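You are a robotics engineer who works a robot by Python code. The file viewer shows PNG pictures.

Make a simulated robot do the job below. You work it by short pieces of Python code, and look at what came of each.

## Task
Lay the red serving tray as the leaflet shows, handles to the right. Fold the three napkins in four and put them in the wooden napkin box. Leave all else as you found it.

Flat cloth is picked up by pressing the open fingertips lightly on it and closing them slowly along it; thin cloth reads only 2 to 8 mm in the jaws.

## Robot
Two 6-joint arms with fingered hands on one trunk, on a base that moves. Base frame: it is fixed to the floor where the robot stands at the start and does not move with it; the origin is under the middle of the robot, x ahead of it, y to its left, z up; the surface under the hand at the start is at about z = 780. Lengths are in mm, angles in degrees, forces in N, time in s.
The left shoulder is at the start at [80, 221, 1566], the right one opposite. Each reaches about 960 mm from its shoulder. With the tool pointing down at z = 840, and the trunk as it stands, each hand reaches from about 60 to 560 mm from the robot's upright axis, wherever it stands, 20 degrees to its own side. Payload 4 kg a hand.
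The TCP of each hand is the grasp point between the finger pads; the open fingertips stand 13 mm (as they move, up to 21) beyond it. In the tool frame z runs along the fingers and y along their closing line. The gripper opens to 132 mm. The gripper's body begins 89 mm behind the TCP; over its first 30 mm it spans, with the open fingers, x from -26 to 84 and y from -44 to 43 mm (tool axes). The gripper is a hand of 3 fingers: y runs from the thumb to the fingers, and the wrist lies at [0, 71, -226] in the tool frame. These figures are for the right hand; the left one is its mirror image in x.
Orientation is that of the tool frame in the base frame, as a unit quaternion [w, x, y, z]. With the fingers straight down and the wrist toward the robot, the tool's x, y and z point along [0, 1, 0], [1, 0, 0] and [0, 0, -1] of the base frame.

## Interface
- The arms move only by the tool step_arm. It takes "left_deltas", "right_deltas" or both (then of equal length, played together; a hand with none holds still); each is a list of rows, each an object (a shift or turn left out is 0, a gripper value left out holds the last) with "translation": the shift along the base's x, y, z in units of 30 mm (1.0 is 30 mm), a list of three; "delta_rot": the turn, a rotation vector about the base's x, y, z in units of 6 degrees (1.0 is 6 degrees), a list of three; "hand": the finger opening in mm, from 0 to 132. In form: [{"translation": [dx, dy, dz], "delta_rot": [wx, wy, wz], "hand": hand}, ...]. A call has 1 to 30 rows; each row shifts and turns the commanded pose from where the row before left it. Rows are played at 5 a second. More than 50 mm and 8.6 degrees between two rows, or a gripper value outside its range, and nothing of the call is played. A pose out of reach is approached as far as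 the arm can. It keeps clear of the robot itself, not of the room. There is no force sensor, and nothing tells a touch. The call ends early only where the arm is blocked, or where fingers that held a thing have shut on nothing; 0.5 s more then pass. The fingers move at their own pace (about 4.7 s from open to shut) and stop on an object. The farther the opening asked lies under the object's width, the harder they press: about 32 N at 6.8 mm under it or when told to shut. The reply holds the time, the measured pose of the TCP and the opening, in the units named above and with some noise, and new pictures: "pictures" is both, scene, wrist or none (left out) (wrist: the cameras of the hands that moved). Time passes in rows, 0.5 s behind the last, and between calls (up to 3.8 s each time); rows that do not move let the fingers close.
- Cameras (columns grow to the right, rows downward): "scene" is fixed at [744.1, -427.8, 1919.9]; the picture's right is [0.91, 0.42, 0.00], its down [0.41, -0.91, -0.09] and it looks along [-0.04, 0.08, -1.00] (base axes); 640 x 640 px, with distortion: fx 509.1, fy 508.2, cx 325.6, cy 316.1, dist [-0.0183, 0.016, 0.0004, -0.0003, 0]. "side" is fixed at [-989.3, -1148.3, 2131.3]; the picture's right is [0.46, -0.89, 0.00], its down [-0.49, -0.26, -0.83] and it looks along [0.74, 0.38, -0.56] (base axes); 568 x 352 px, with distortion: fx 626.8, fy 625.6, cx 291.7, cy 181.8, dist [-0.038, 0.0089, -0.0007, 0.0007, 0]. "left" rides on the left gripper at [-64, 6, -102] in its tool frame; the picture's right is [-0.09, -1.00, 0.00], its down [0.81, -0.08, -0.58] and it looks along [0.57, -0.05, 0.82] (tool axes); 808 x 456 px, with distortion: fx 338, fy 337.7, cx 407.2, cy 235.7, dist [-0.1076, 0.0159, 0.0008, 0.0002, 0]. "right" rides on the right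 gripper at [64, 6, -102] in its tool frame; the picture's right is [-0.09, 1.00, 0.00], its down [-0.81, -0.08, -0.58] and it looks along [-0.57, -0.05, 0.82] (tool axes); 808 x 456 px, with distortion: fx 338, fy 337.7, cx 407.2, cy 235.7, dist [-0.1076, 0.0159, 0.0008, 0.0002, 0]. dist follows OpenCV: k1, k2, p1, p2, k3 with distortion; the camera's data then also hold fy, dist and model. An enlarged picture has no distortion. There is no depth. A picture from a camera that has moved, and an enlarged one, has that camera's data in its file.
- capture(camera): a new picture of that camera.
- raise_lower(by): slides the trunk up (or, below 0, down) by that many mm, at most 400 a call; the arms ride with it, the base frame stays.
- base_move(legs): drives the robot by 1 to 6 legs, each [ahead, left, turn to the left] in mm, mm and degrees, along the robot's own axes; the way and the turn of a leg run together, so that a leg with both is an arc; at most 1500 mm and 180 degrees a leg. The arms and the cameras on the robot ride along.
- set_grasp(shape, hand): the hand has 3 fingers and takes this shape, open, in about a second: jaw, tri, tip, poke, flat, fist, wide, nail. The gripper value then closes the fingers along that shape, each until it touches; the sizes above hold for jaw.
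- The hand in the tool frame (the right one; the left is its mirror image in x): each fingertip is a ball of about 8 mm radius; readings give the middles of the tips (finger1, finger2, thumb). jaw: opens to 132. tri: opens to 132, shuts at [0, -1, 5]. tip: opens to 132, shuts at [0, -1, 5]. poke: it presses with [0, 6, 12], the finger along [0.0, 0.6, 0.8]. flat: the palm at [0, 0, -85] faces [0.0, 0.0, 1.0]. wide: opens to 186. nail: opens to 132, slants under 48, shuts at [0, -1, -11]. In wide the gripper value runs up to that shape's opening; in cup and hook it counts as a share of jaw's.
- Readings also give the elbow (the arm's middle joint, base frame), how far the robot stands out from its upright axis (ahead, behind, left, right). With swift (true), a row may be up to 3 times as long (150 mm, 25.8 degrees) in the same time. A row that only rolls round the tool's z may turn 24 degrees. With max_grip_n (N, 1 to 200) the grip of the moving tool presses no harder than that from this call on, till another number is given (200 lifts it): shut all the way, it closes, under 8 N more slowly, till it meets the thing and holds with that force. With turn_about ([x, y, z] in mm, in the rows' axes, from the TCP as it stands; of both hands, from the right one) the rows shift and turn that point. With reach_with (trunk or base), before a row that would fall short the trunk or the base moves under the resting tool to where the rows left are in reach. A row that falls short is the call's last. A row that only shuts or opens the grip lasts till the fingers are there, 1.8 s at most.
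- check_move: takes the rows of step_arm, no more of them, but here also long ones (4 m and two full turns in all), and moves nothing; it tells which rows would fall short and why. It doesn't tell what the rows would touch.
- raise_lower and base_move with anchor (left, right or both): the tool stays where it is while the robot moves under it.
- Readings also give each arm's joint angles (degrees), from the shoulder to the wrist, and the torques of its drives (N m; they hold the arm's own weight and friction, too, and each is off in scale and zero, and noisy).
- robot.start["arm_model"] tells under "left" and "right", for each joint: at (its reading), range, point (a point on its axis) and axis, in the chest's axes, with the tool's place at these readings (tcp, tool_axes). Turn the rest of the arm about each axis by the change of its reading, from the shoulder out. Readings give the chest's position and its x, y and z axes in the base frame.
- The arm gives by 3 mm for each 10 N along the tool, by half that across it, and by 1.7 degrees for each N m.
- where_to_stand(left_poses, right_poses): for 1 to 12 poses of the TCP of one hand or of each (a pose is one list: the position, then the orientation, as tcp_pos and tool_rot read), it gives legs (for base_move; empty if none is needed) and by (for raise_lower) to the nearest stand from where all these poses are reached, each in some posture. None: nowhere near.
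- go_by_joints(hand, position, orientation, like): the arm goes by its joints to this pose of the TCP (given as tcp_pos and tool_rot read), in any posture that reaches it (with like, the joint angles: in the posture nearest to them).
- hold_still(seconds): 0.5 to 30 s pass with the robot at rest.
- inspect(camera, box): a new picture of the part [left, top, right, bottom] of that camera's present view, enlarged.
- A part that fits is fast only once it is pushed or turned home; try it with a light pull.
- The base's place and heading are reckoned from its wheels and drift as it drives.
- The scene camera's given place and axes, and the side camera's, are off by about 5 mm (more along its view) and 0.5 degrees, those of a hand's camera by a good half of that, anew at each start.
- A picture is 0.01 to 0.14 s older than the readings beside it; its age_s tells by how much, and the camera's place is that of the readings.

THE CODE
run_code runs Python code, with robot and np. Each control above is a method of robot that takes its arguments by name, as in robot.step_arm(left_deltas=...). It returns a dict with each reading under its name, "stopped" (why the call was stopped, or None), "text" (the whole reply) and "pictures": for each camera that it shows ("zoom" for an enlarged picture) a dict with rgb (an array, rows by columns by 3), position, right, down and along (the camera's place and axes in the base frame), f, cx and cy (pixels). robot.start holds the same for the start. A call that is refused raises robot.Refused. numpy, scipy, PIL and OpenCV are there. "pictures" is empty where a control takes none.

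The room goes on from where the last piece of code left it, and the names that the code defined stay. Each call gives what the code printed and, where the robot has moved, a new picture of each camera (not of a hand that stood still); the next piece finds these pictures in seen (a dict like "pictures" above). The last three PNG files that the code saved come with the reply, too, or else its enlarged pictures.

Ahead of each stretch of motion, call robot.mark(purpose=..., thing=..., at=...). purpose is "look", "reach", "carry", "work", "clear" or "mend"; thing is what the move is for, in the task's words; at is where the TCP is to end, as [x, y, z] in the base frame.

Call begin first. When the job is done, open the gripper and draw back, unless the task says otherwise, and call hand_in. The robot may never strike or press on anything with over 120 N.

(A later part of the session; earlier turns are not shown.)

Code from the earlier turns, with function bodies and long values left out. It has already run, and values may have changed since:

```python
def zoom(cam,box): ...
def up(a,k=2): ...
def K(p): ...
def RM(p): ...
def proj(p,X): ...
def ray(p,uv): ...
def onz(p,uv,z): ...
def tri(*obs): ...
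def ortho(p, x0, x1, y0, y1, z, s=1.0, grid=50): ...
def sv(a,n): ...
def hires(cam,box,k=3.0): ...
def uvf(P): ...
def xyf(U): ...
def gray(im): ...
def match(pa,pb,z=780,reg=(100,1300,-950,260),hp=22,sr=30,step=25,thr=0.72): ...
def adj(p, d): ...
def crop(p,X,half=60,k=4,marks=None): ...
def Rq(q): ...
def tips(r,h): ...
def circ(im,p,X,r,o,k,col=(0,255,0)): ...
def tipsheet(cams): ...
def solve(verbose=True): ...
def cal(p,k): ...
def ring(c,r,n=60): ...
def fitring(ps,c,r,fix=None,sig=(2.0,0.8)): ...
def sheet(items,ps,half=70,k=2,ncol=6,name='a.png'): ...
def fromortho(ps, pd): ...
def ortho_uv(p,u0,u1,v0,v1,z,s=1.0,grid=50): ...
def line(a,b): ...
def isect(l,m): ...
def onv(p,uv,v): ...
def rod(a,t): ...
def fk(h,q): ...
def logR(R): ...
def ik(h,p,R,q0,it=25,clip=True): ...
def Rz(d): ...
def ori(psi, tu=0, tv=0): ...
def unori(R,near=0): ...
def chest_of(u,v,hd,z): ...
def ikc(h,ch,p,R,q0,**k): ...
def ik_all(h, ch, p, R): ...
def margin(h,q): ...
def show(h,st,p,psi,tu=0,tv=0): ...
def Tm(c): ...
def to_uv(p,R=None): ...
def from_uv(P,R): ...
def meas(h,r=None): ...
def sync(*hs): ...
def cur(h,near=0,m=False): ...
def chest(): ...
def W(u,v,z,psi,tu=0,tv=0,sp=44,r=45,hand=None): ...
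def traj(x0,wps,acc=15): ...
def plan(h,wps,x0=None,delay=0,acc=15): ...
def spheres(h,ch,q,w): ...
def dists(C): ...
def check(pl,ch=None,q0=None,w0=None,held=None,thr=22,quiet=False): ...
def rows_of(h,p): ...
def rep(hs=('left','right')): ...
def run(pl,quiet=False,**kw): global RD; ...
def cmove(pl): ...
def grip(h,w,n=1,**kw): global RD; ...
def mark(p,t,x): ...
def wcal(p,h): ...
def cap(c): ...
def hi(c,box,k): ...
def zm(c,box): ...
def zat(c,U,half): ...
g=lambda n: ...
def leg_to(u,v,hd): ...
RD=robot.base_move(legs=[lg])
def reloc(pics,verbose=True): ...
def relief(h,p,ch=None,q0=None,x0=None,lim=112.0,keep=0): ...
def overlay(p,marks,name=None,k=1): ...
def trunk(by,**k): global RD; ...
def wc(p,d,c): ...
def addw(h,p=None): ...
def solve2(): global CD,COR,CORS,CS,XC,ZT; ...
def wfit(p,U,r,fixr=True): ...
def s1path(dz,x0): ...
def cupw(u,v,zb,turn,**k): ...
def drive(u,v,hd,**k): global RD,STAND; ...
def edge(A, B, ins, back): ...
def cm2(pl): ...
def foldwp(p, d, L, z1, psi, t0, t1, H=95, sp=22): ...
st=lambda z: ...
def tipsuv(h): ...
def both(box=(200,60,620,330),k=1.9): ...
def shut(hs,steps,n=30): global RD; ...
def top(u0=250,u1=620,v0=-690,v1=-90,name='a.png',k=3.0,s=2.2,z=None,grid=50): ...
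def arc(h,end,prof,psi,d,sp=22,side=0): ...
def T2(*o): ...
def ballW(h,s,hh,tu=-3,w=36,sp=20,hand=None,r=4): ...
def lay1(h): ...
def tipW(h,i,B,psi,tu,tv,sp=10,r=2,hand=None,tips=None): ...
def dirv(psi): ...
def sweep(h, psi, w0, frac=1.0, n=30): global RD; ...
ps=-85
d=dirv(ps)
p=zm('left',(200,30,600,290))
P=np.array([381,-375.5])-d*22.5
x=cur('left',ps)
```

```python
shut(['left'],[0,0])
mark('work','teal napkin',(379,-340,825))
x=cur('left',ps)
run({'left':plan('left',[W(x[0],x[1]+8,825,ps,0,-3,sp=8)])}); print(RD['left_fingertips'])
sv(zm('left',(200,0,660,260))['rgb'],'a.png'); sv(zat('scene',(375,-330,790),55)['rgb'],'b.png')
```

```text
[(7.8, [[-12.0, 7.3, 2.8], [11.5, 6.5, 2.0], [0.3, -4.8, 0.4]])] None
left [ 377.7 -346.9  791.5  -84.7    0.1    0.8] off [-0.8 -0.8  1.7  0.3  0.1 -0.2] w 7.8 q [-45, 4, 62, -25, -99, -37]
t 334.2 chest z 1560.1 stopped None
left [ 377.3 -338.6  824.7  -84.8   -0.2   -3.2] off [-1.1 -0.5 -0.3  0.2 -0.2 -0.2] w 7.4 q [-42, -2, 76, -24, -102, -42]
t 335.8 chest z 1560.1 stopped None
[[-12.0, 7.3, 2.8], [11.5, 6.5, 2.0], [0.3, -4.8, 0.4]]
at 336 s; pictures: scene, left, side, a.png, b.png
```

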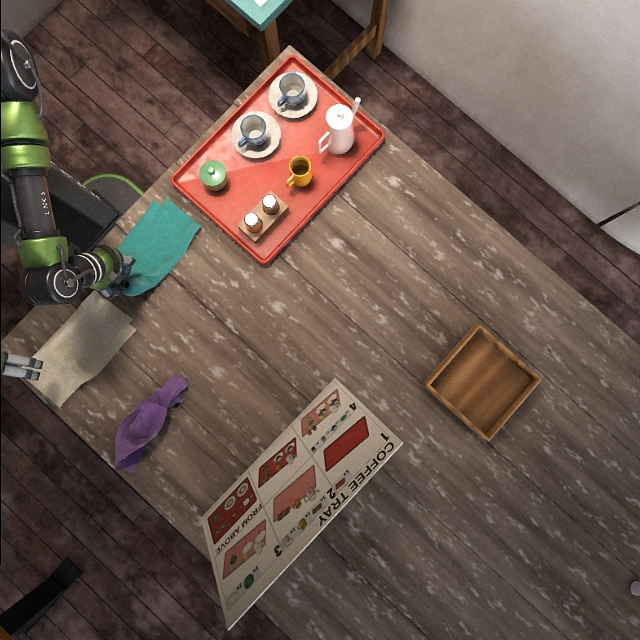

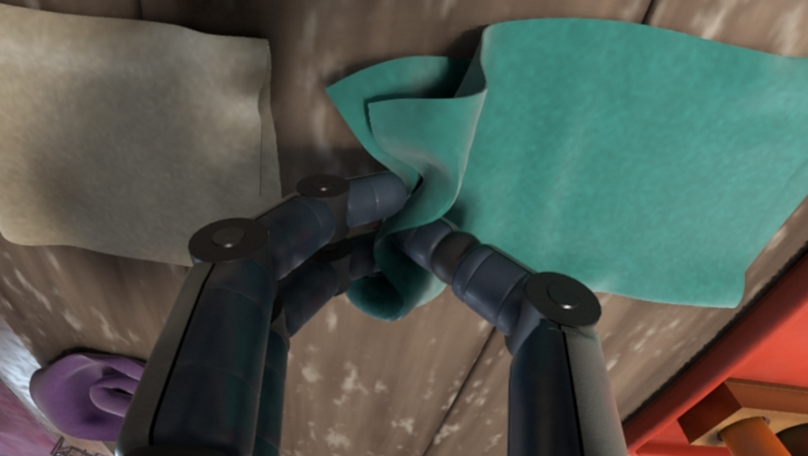

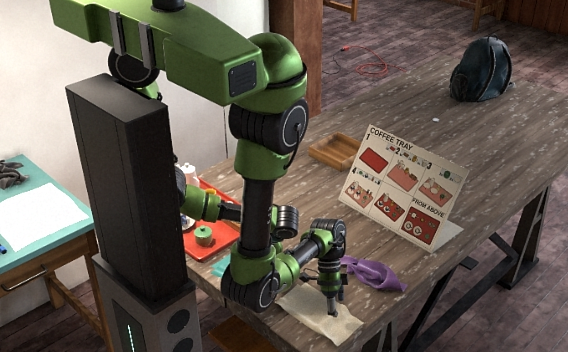

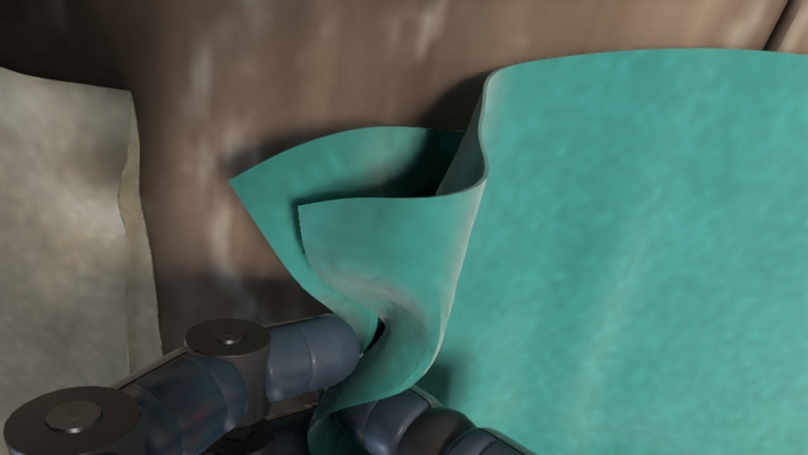

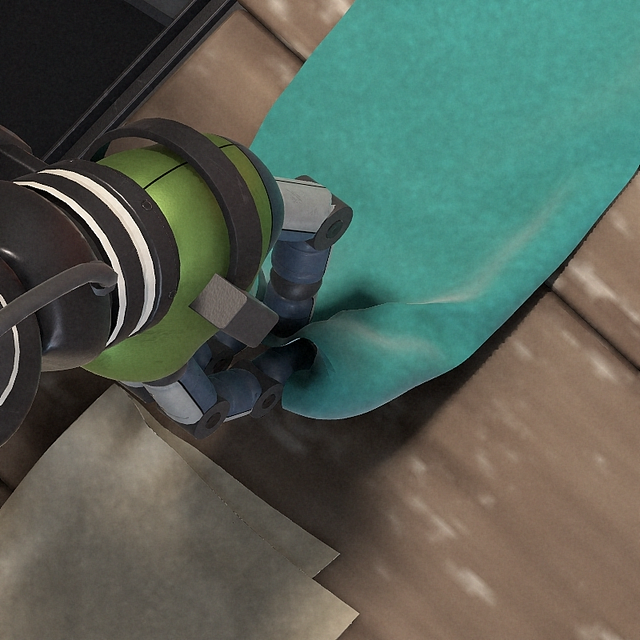

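```python
p=plan('left',[W(385,-285,925,-85,8,-8,sp=26,r=40),W(450,-255,1015,-70,22,-6,sp=28,r=40),W(612,-255,1036,0,30,0,sp=26)])
p=relief('left',p); pl={'left':p}; check(pl); cm2(pl)
mark('work','teal napkin',(612,-255,1036)); run(pl)
sv(zat('side',(612,-255,920),55)['rgb'],'a.png'); sv(zat('scene',(600,-255,900),70)['rgb'],'b.png'); sv(cap('right')['rgb'],'c.png')
```

```text
left max lean 37.1
left rows 26 ik err 0.0 margin 4 @25 [-12, 8, 100, 2, -111, 12] max step 7 end [-12, 8, 100, 2, -111, 12]
  near: {} arms (30, 'wrist', 'wrist', 0)
every row is in reach
left fingertips at the last pose, as now bent (base frame): [[514.0, -436.0, 1038.0], [520.0, -413.0, 1037.0], [507.0, -421.0, 1033.0]]
left [ 610.8 -255.4 1035.5    0.    36.1   -1.1] off [-1.2 -0.4 -0.5  0.   0.3  0.1] w 7.1 q [-12, 7, 101, 2, -111, 12]
t 345.6 chest z 1560.1 stopped None
at 346 s; pictures: scene, left, side, a.png, b.png, c.png
```

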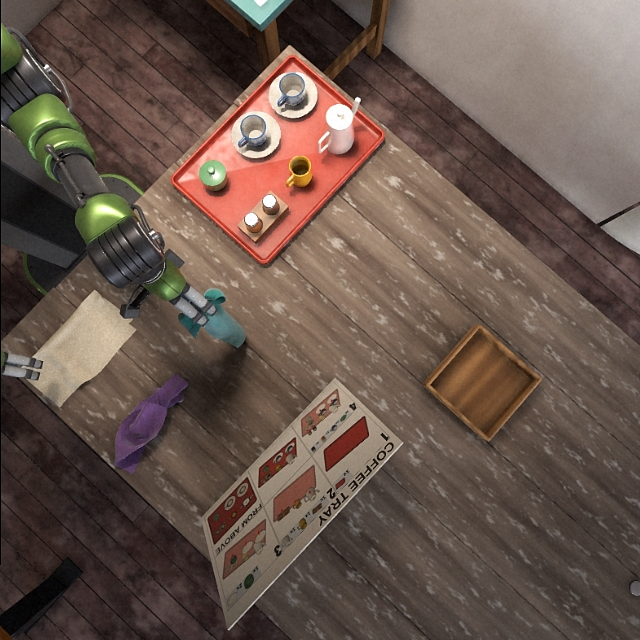

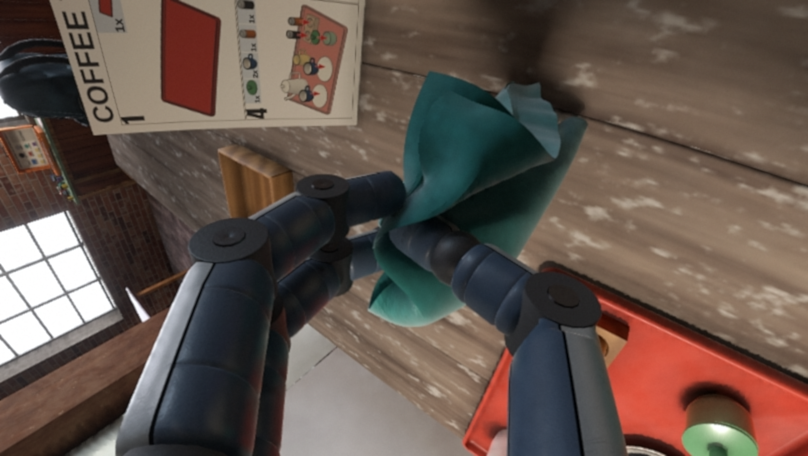

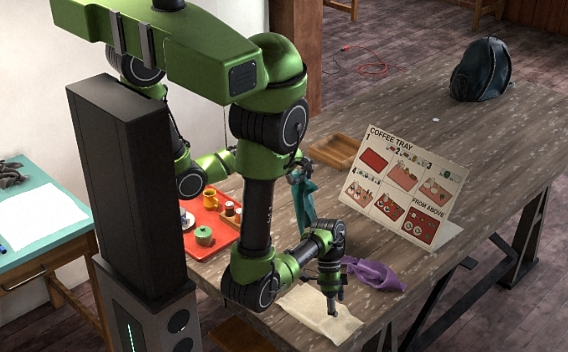

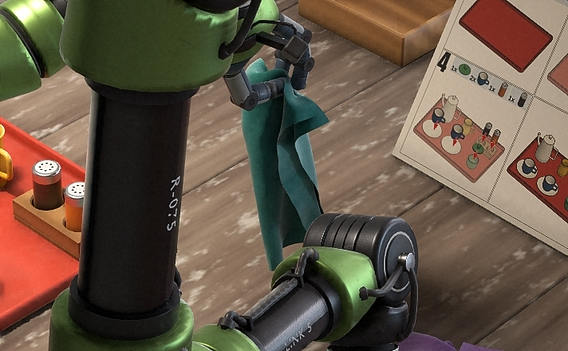

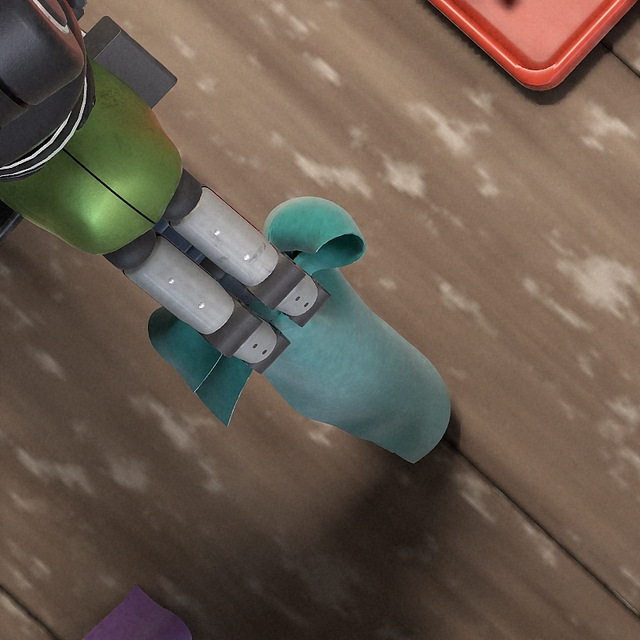

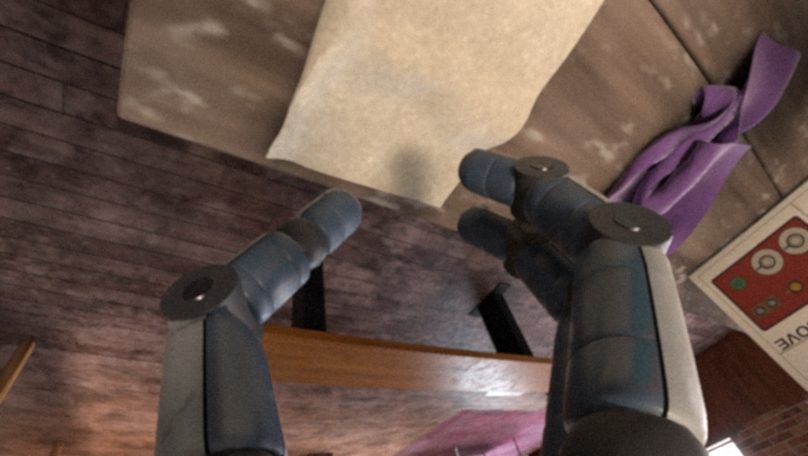

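```python
sv(zm('left',(340,50,660,340))['rgb'],'a.png'); sv(zat('side',(612,-255,900),38)['rgb'],'b.png'); sv(zat('scene',(600,-255,850),40)['rgb'],'c.png')
```

```text
at 350 s; pictures: a.png, b.png, c.png
```

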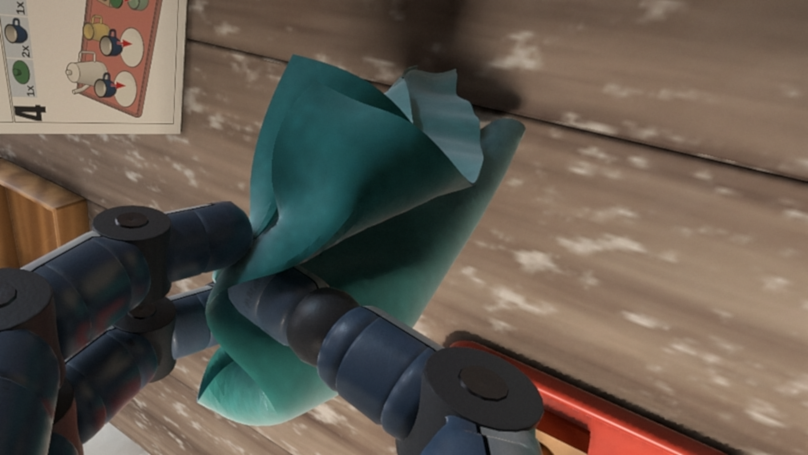

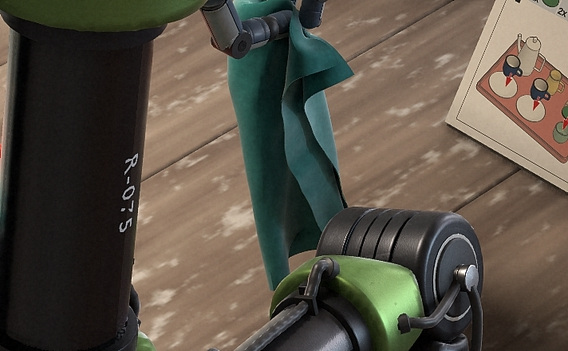

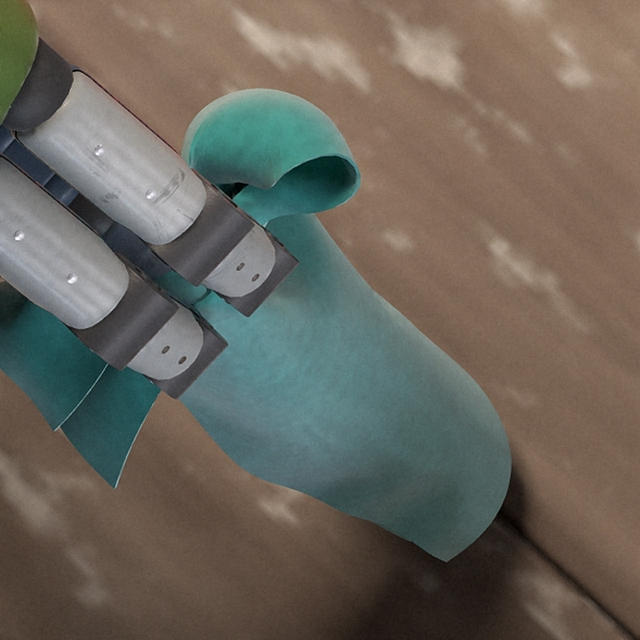

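```python
sync(); o=(40,14,0)
pl={'right':plan('right',[tipW('right',2,(450,-425,812),*o,sp=40,r=15),tipW('right',2,(456,-414,797),*o,sp=10,r=2),tipW('right',2,(456,-414,788),*o,sp=4)])}
check(pl); cm2(pl); mark('work','beige napkin',(462,-390,800)); run(pl); print(tipsuv('right'))
pl={'right':plan('right',[tipW('right',2,(439,-403,788),*o,sp=4,r=1),tipW('right',2,(439,-403,803),*o,sp=7,r=6),W(405,-500,830,80,3,0,sp=30,r=15),W(393,-520,815,89,0,0,sp=12)])}; check(pl); run(pl)
top(name='b.png',u1=520,v0=-690,v1=-350,s=3)
```

```text
right rows 13 ik err 0.0 margin 8 @2 [-20, -11, 92, -15, -107, -14] max step 7 end [-36, 16, 48, -9, -93, 1]
  near: {'r:table': (-1, 'tip', 12)} arms (26, 'cam', 'wrist', 8)
every row is in reach
right fingertips at the last pose, as now bent (base frame): [[360.0, -497.0, 795.0], [369.0, -519.0, 799.0], [316.0, -529.0, 788.0]]
right [ 475.6 -396.6  799.2   40.1   13.7   -0.2] off [-0.3  0.2  2.5  0.1 -0.3 -0.2] w 36.3 q [-36, 16, 50, -9, -95, 1]
t 357.2 chest z 1560.2 stopped None
[[ 488.9 -370.3  797.2]
 [ 503.7 -389.5  800.5]
 [ 455.6 -413.8  790.7]]
right rows 21 ik err 0.0 margin 12 @11 [-35, 4, 68, -21, -103, -22] max step 7 end [-30, -6, 78, -33, -94, -55]
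  near: {'r:table': (-1, 'tip', 4)} arms (28, 'fing', 'wrist', 0)
right [ 392.2 -519.9  815.3   89.1   -0.4    0.1] off [-0.8  0.1  0.3  0.1 -0.4  0.1] w 36.3 q [-30, -6, 78, -33, -95, -54]
t 361.9 chest z 1560.1 stopped None
at 362 s; pictures: scene, right, side, b.png
```

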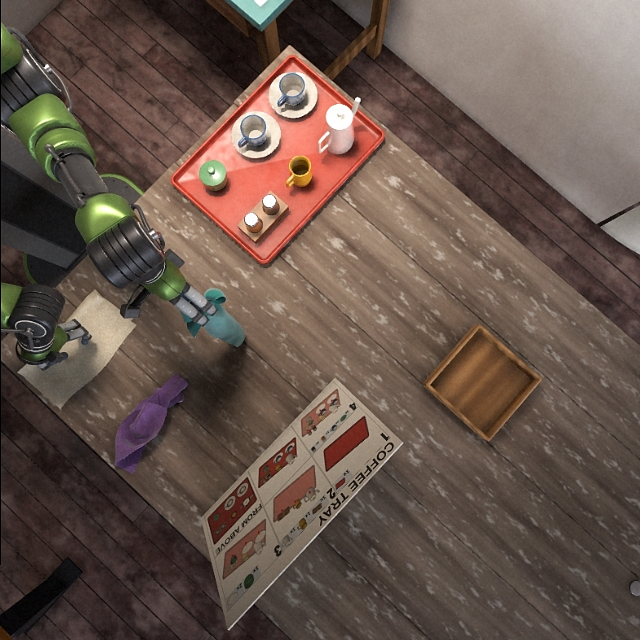

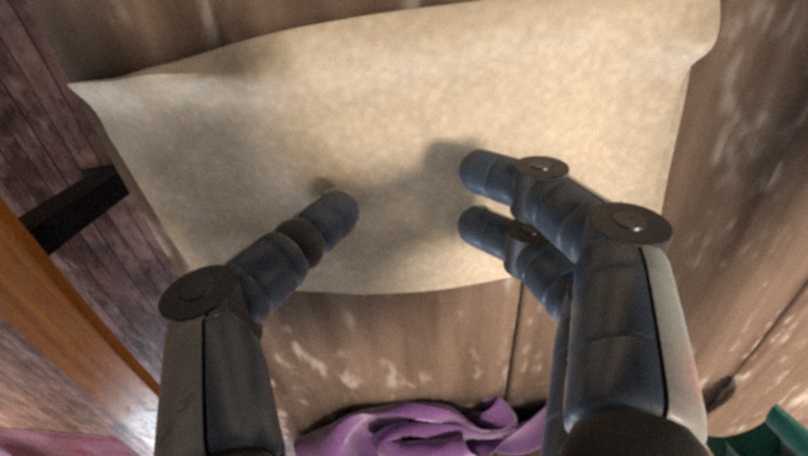

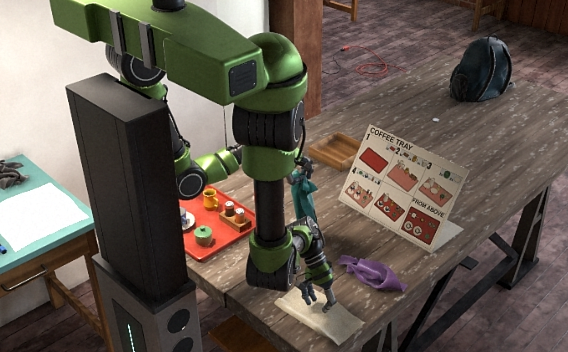

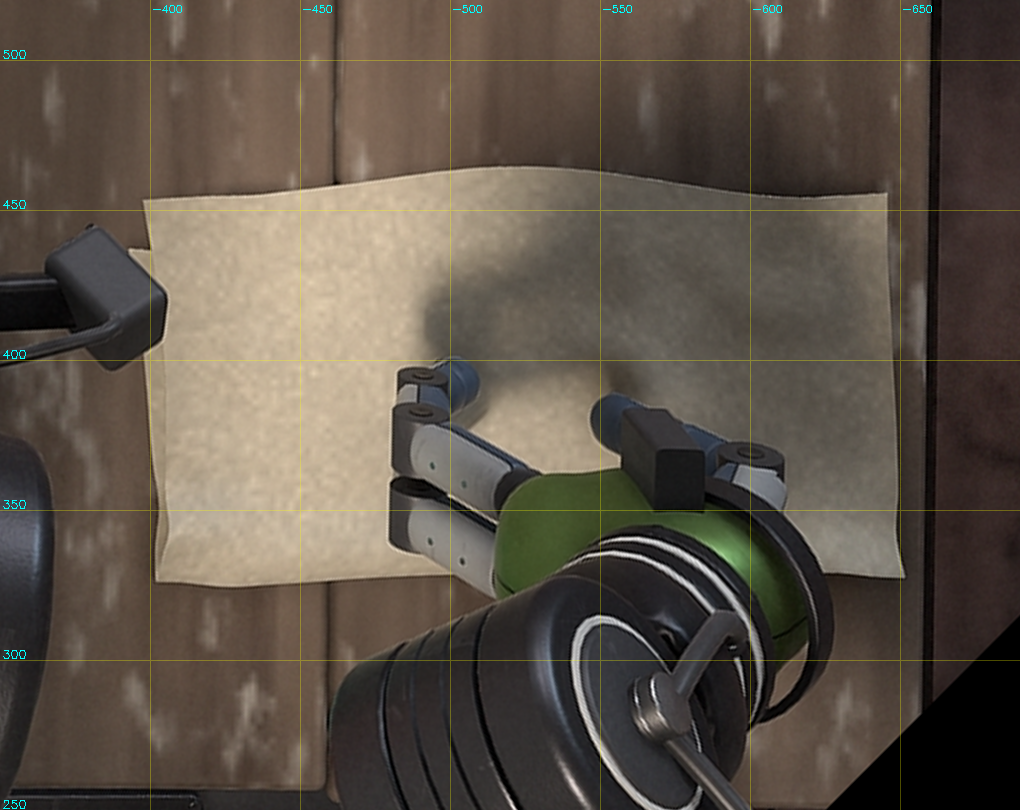

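```python
print(tipsuv('right'),RD['right_fingertips'])
T=np.array(RD['right_fingertips']); dz=T[:2,2].mean()-T[2,2]; print(dz)
PBm=(390.5,-523.5); tv=float(np.clip(-np.degrees((1.1-dz)/53),-1.5,1.0)); print(tv)
mark('reach','beige napkin',(*PBm,790))
run({'right':plan('right',[W(*PBm,800,89.5,0.3,tv,sp=8,r=1),W(*PBm,789.6,89.5,0.3,tv,sp=4)])}); print(tipsuv('right'))
shut(['right'],[31,26]); print(tipsuv('right'))
top(name='b.png',u1=520,v0=-690,v1=-350,s=3); sv(cap('right')['rgb'],'a.png')
```

```text
[[ 380.4 -493.3  810.4]
 [ 404.8 -494.4  809.9]
 [ 391.1 -547.4  811.7]] [[12.1, 26.4, 5.0], [-12.3, 25.7, 5.4], [0.6, -27.5, 3.6]]
1.6
0.5405262218215313
right [ 390.4 -523.4  794.6   89.7    0.3    0.3] off [-0.1  0.1  5.   0.2  0.  -0.3] w 37.5 q [-30, -6, 74, -34, -91, -53]
t 363.6 chest z 1560.4 stopped None
[[ 378.5 -496.9  789.7]
 [ 402.6 -497.6  790. ]
 [ 389.7 -550.8  790.9]]
[(26.7, [[11.9, 21.7, 4.7], [-12.1, 22.0, 4.2], [-0.4, -20.8, 3.6]])] None
right [ 390.8 -522.9  794.4   89.7    0.4    0.5] off [ 0.3  0.6  4.8  0.2  0.1 -0. ] w 26.7 q [-30, -6, 74, -33, -90, -53]
t 365.4 chest z 1560.2 stopped None
[[ 379.  -501.1  789.8]
 [ 403.  -501.   790.5]
 [ 391.1 -543.7  790.6]]
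at 366 s; pictures: scene, right, side, b.png, a.png
```

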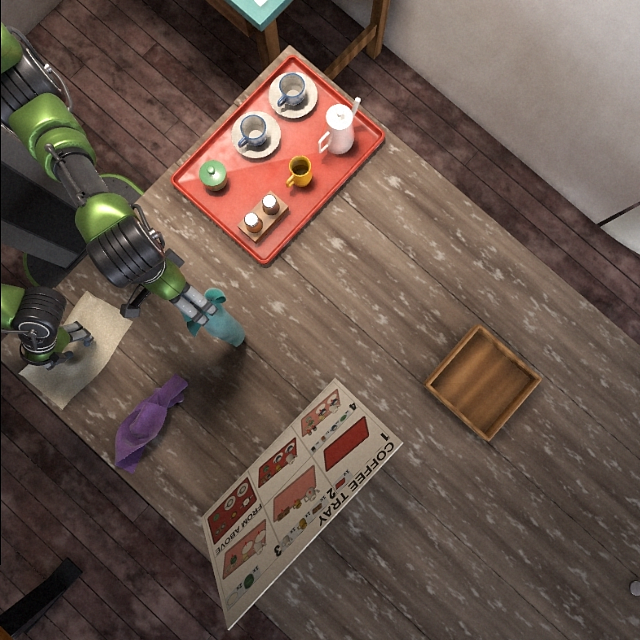

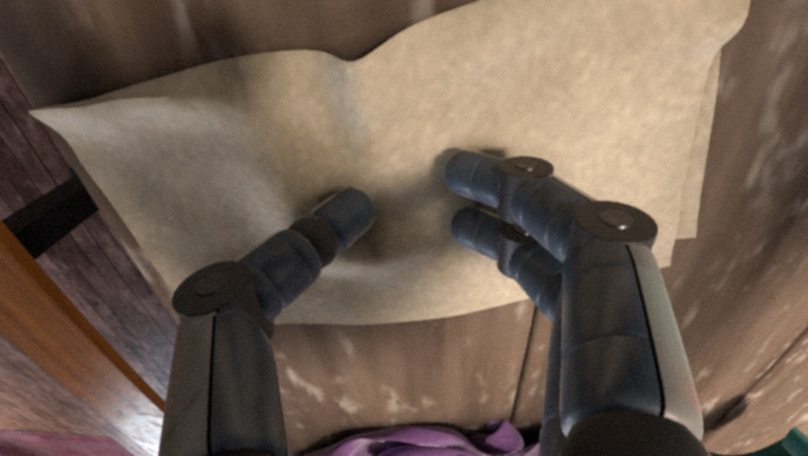

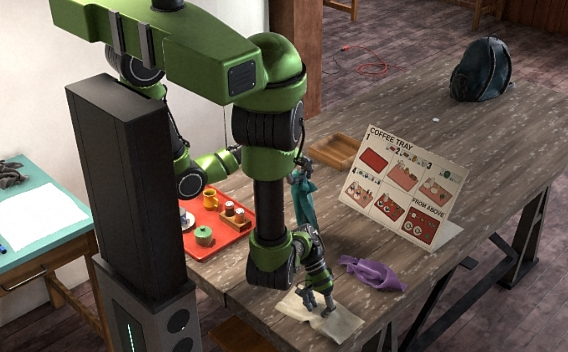

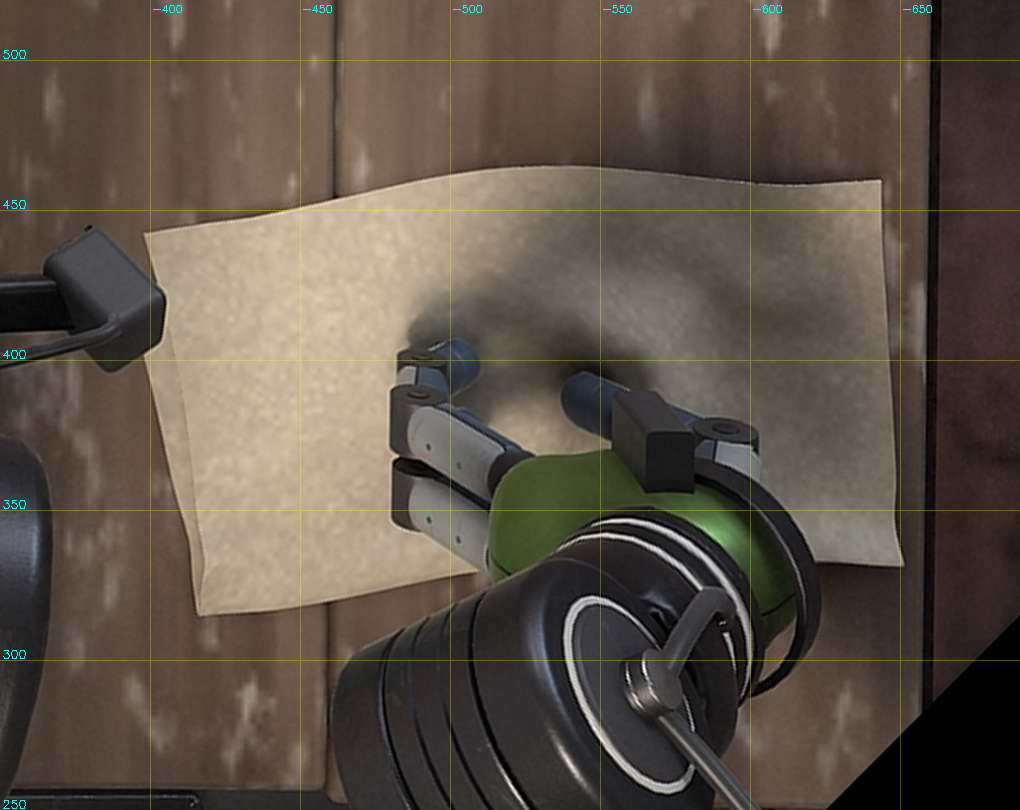

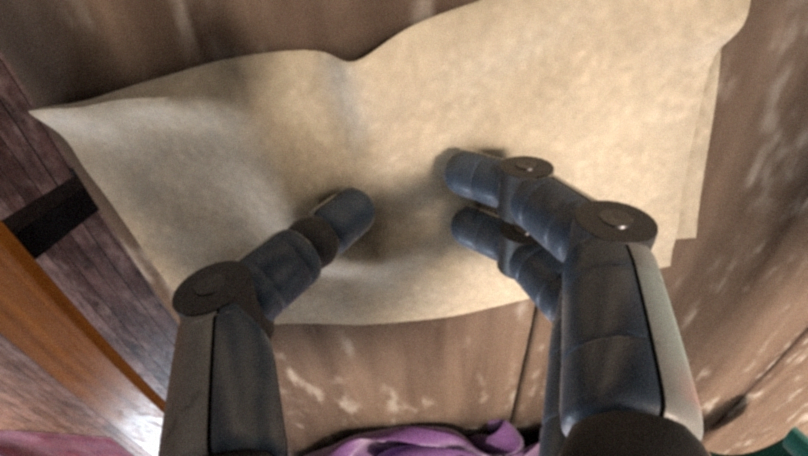

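```python
p=seen['right']; print([uvf(onz(p,q,782.5)).round(1) for q in [(696,237),(671,267)]])
shut(['right'],[21,16]); print(tipsuv('right'))
top(name='b.png',u1=520,v0=-690,v1=-350,s=3)
```

```text
[array([ 420.1, -392. ,  782.5]), array([ 437.4, -398.2,  782.5])]
[(10.8, [[11.4, 7.8, 2.5], [-11.8, 9.9, 2.6], [-0.2, -9.2, 1.4]])] None
right [ 390.6 -523.   792.5   89.7    0.2    0.5] off [ 0.1  0.5  2.9  0.2 -0.1 -0.1] w 10.8 q [-30, -6, 73, -33, -90, -53]
t 371.5 chest z 1560.2 stopped None
[[ 379.2 -515.1  790. ]
 [ 402.4 -513.1  790. ]
 [ 390.7 -532.2  791. ]]
at 372 s; pictures: scene, right, side, b.png
```

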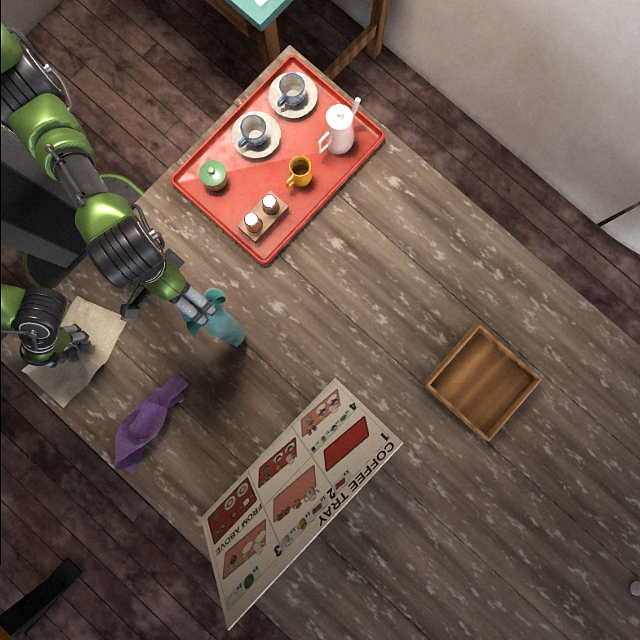

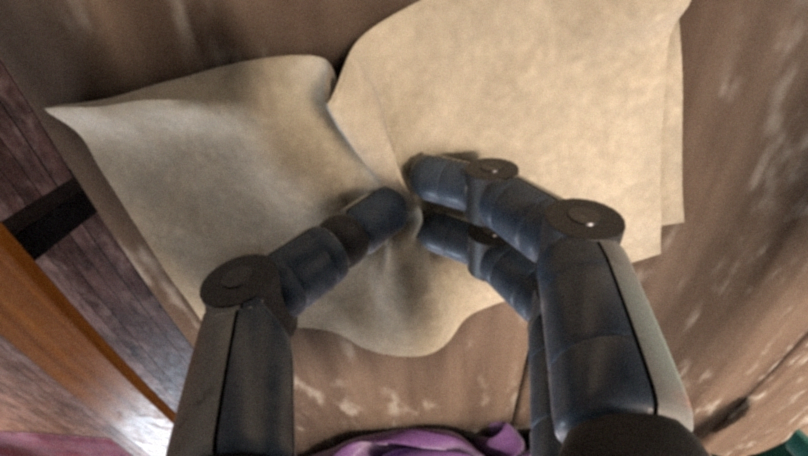

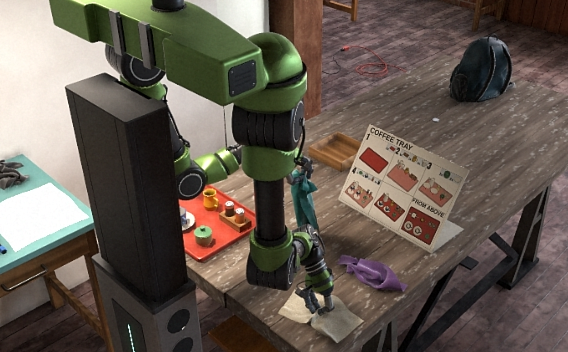

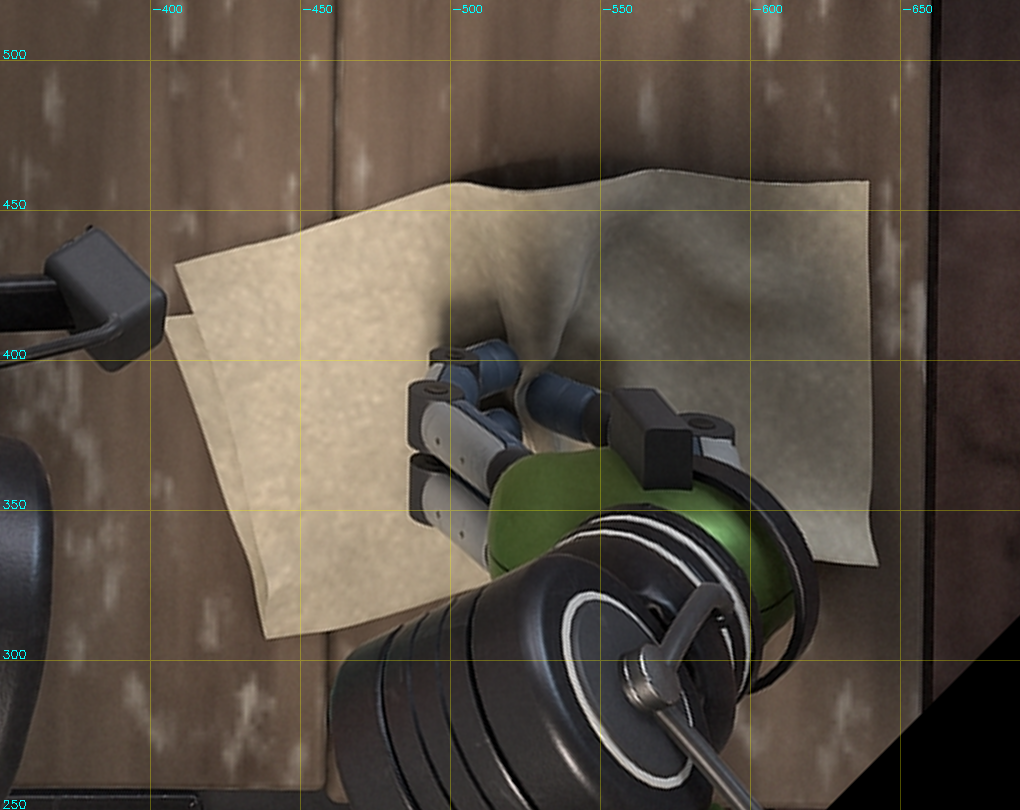

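```python
shut(['right'],[0,0])
mark('work','beige napkin',(390.5,-523.5,930))
run({'right':plan('right',[W(390.5,-523.5,828,89.5,0.3,0,sp=8)])}); print(RD['right_fingertips'])
top(name='b.png',u1=520,v0=-690,v1=-350,s=3); sv(zat('side',(390,-523,810),30)['rgb'],'a.png')
```

```text
[(7.4, [[12.6, 6.2, 1.2], [-11.0, 5.5, 2.1], [0.4, -6.3, 1.4]])] None
right [ 390.6 -523.   791.9   89.7    0.2    0.5] off [ 0.1  0.5  2.3  0.2 -0.1 -0.1] w 7.4 q [-30, -6, 73, -33, -90, -53]
t 376.3 chest z 1560.1 stopped None
right [ 390.1 -523.2  828.5   89.7    0.1   -0.2] off [-0.4  0.3  0.5  0.2 -0.2 -0.2] w 7.1 q [-30, -8, 82, -34, -96, -56]
t 377.9 chest z 1560.1 stopped None
[[11.9, 6.1, 2.4], [-11.4, 4.8, 1.8], [-0.1, -5.6, 1.4]]
at 379 s; pictures: scene, right, side, b.png, a.png
```

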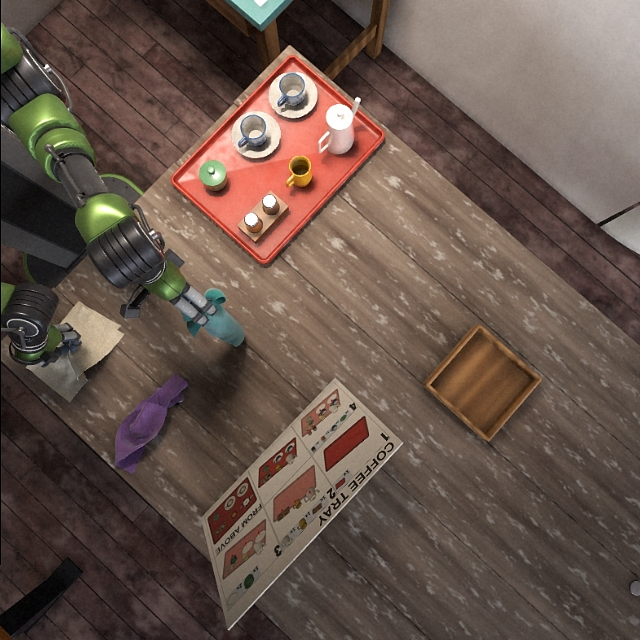

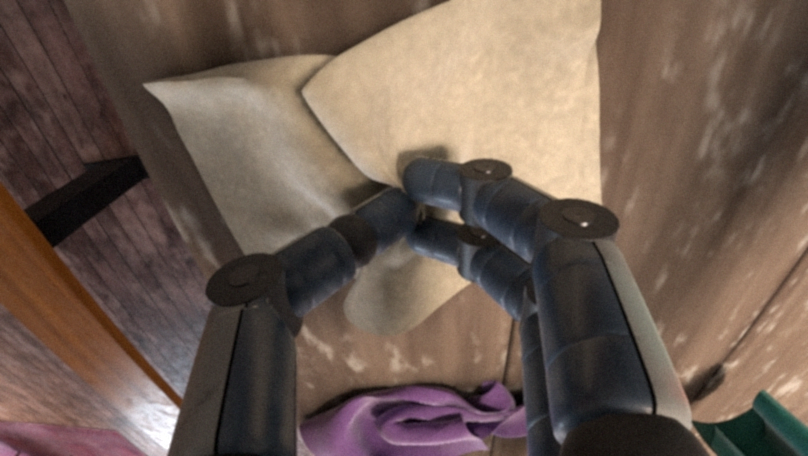

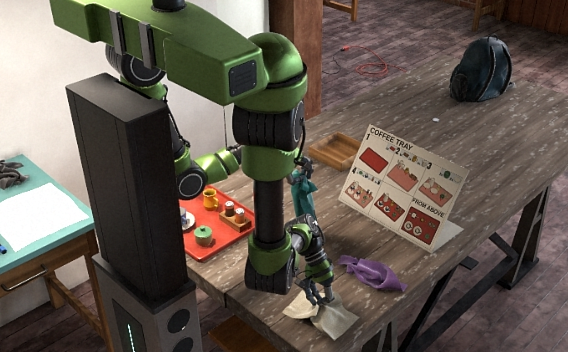

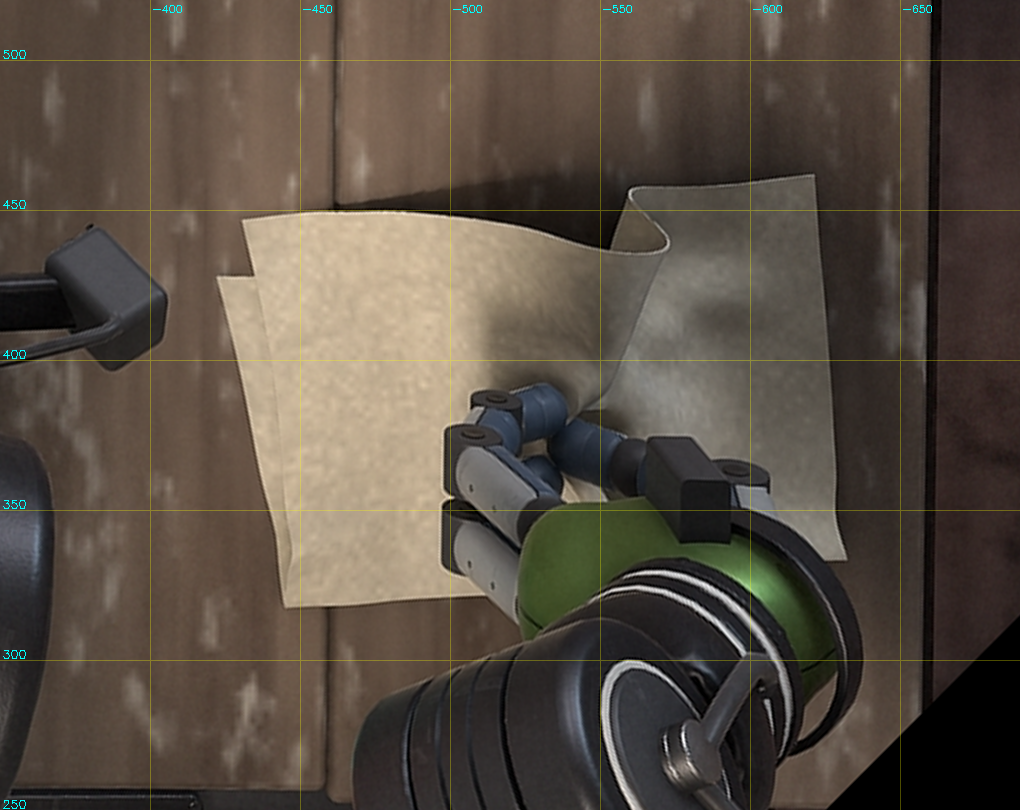

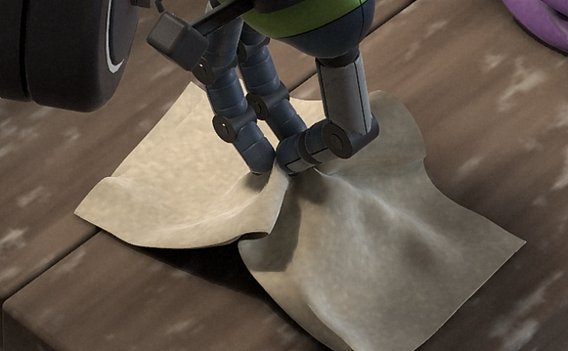

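```python
p=plan('right',[W(400,-523.5,935,89.5,0.3,0,sp=16)]); p=relief('right',p); pl={'right':p}; check(pl); run(pl)
top(name='b.png',u1=520,v0=-690,v1=-350,s=3); sv(zat('side',(400,-523,880),36)['rgb'],'a.png')
```

```text
right max lean 0.3
right rows 8 ik err 0.0 margin 5 @7 [-29, -10, 102, -37, -110, -68] max step 3 end [-29, -10, 102, -37, -110, -68]
  near: {} arms (111, 'cam', 'wrist', 5)
right [ 399.7 -523.3  935.2   89.7    0.1   -0.2] off [-0.3  0.2  0.2  0.2 -0.2 -0.2] w 7.1 q [-30, -10, 103, -37, -111, -68]
t 384.4 chest z 1560.1 stopped None
at 385 s; pictures: scene, right, side, b.png, a.png
```

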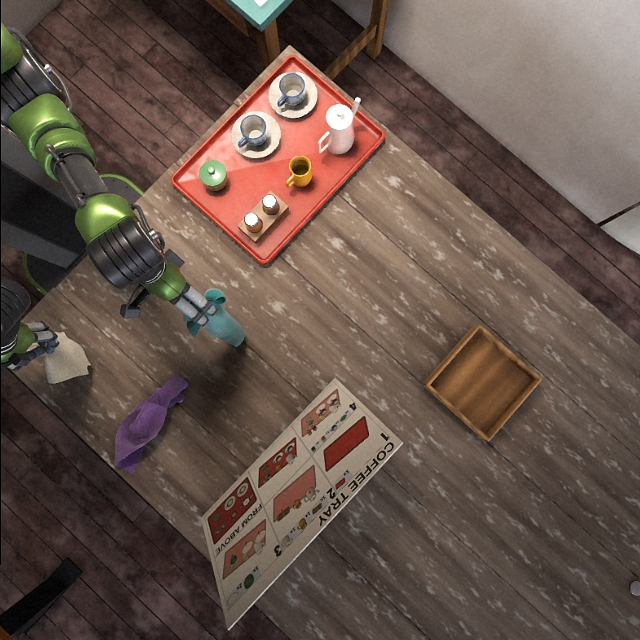

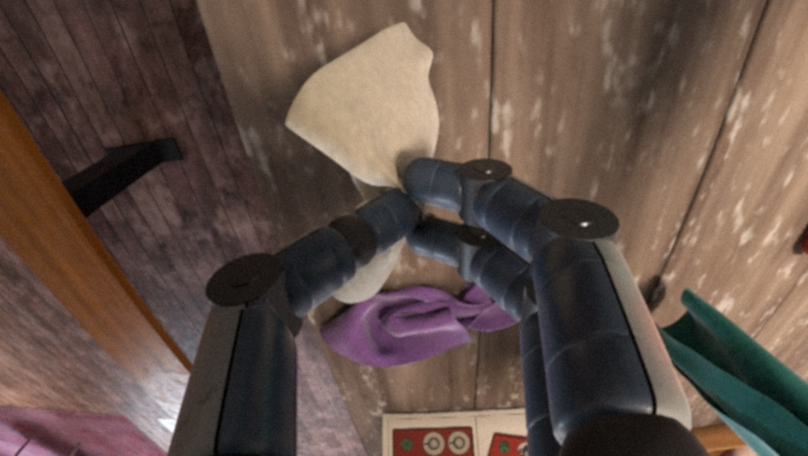

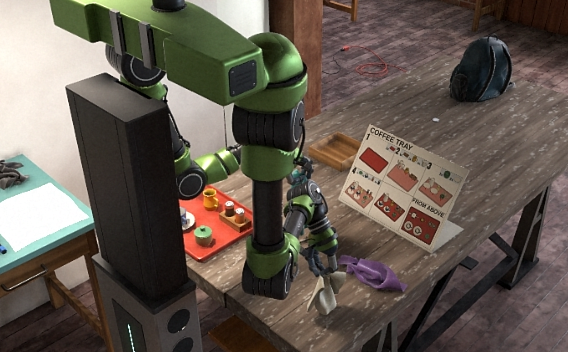

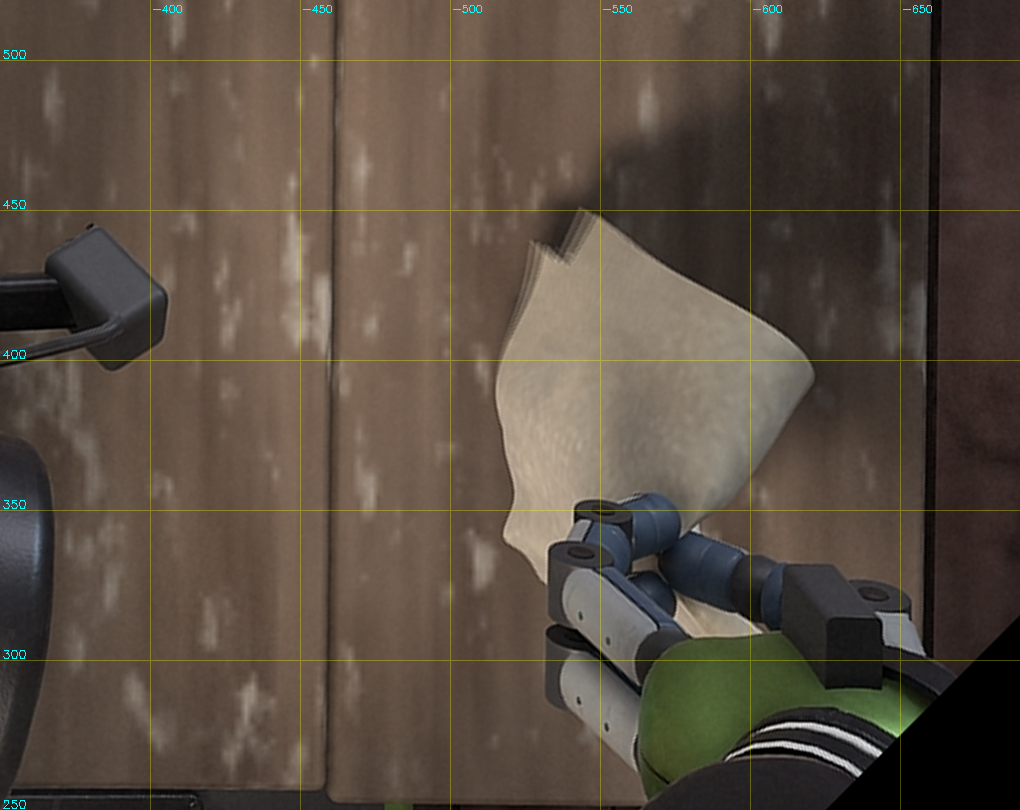

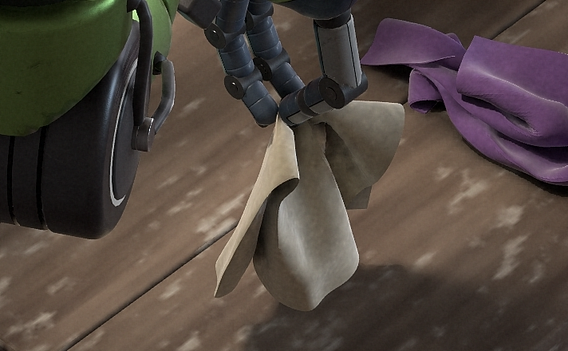

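```python
p1=plan('right',[W(480,-520,945,135,10,0,sp=30,r=40),W(545,-520,940,176,18,0,sp=22)]); p1=relief('right',p1)
x1=p1[-1][0]
p2=plan('right',[W(505,-520,912,176,18,0,sp=12,r=10),W(425,-520,818,176,22,0,sp=15,r=10),W(408,-520,804,176,22,0,sp=8)],x0=x1)
pl={'right':p1+p2}; check(pl); cm2({'right':p1}); mark('work','beige napkin',(408,-520,804)); run(pl)
top(name='b.png',u1=620,u0=330,v0=-690,v1=-350,s=3); sv(zat('side',(450,-523,800),36)['rgb'],'a.png')
```

```text
right max lean 18.0
right rows 37 ik err 0.0 margin 6 @0 [-29, -10, 102, -37, -109, -69] max step 7 end [-34, -23, 81, -87, -32, -72]
  near: {'r:table': (5, 'tip', 36)} arms (112, 'cam', 'wrist', 0)
every row is in reach
right fingertips at the last pose, as now bent (base frame): [[361.0, -665.0, 936.0], [370.0, -643.0, 937.0], [375.0, -657.0, 941.0]]
right [ 406.9 -519.9  805.2  176.1   21.8    0. ] off [-1.1  0.1  1.2  0.1 -0.2  0. ] w 6.8 q [-35, -23, 82, -86, -33, -73]
t 397.3 chest z 1560.1 stopped None
at 398 s; pictures: scene, right, side, b.png, a.png
```

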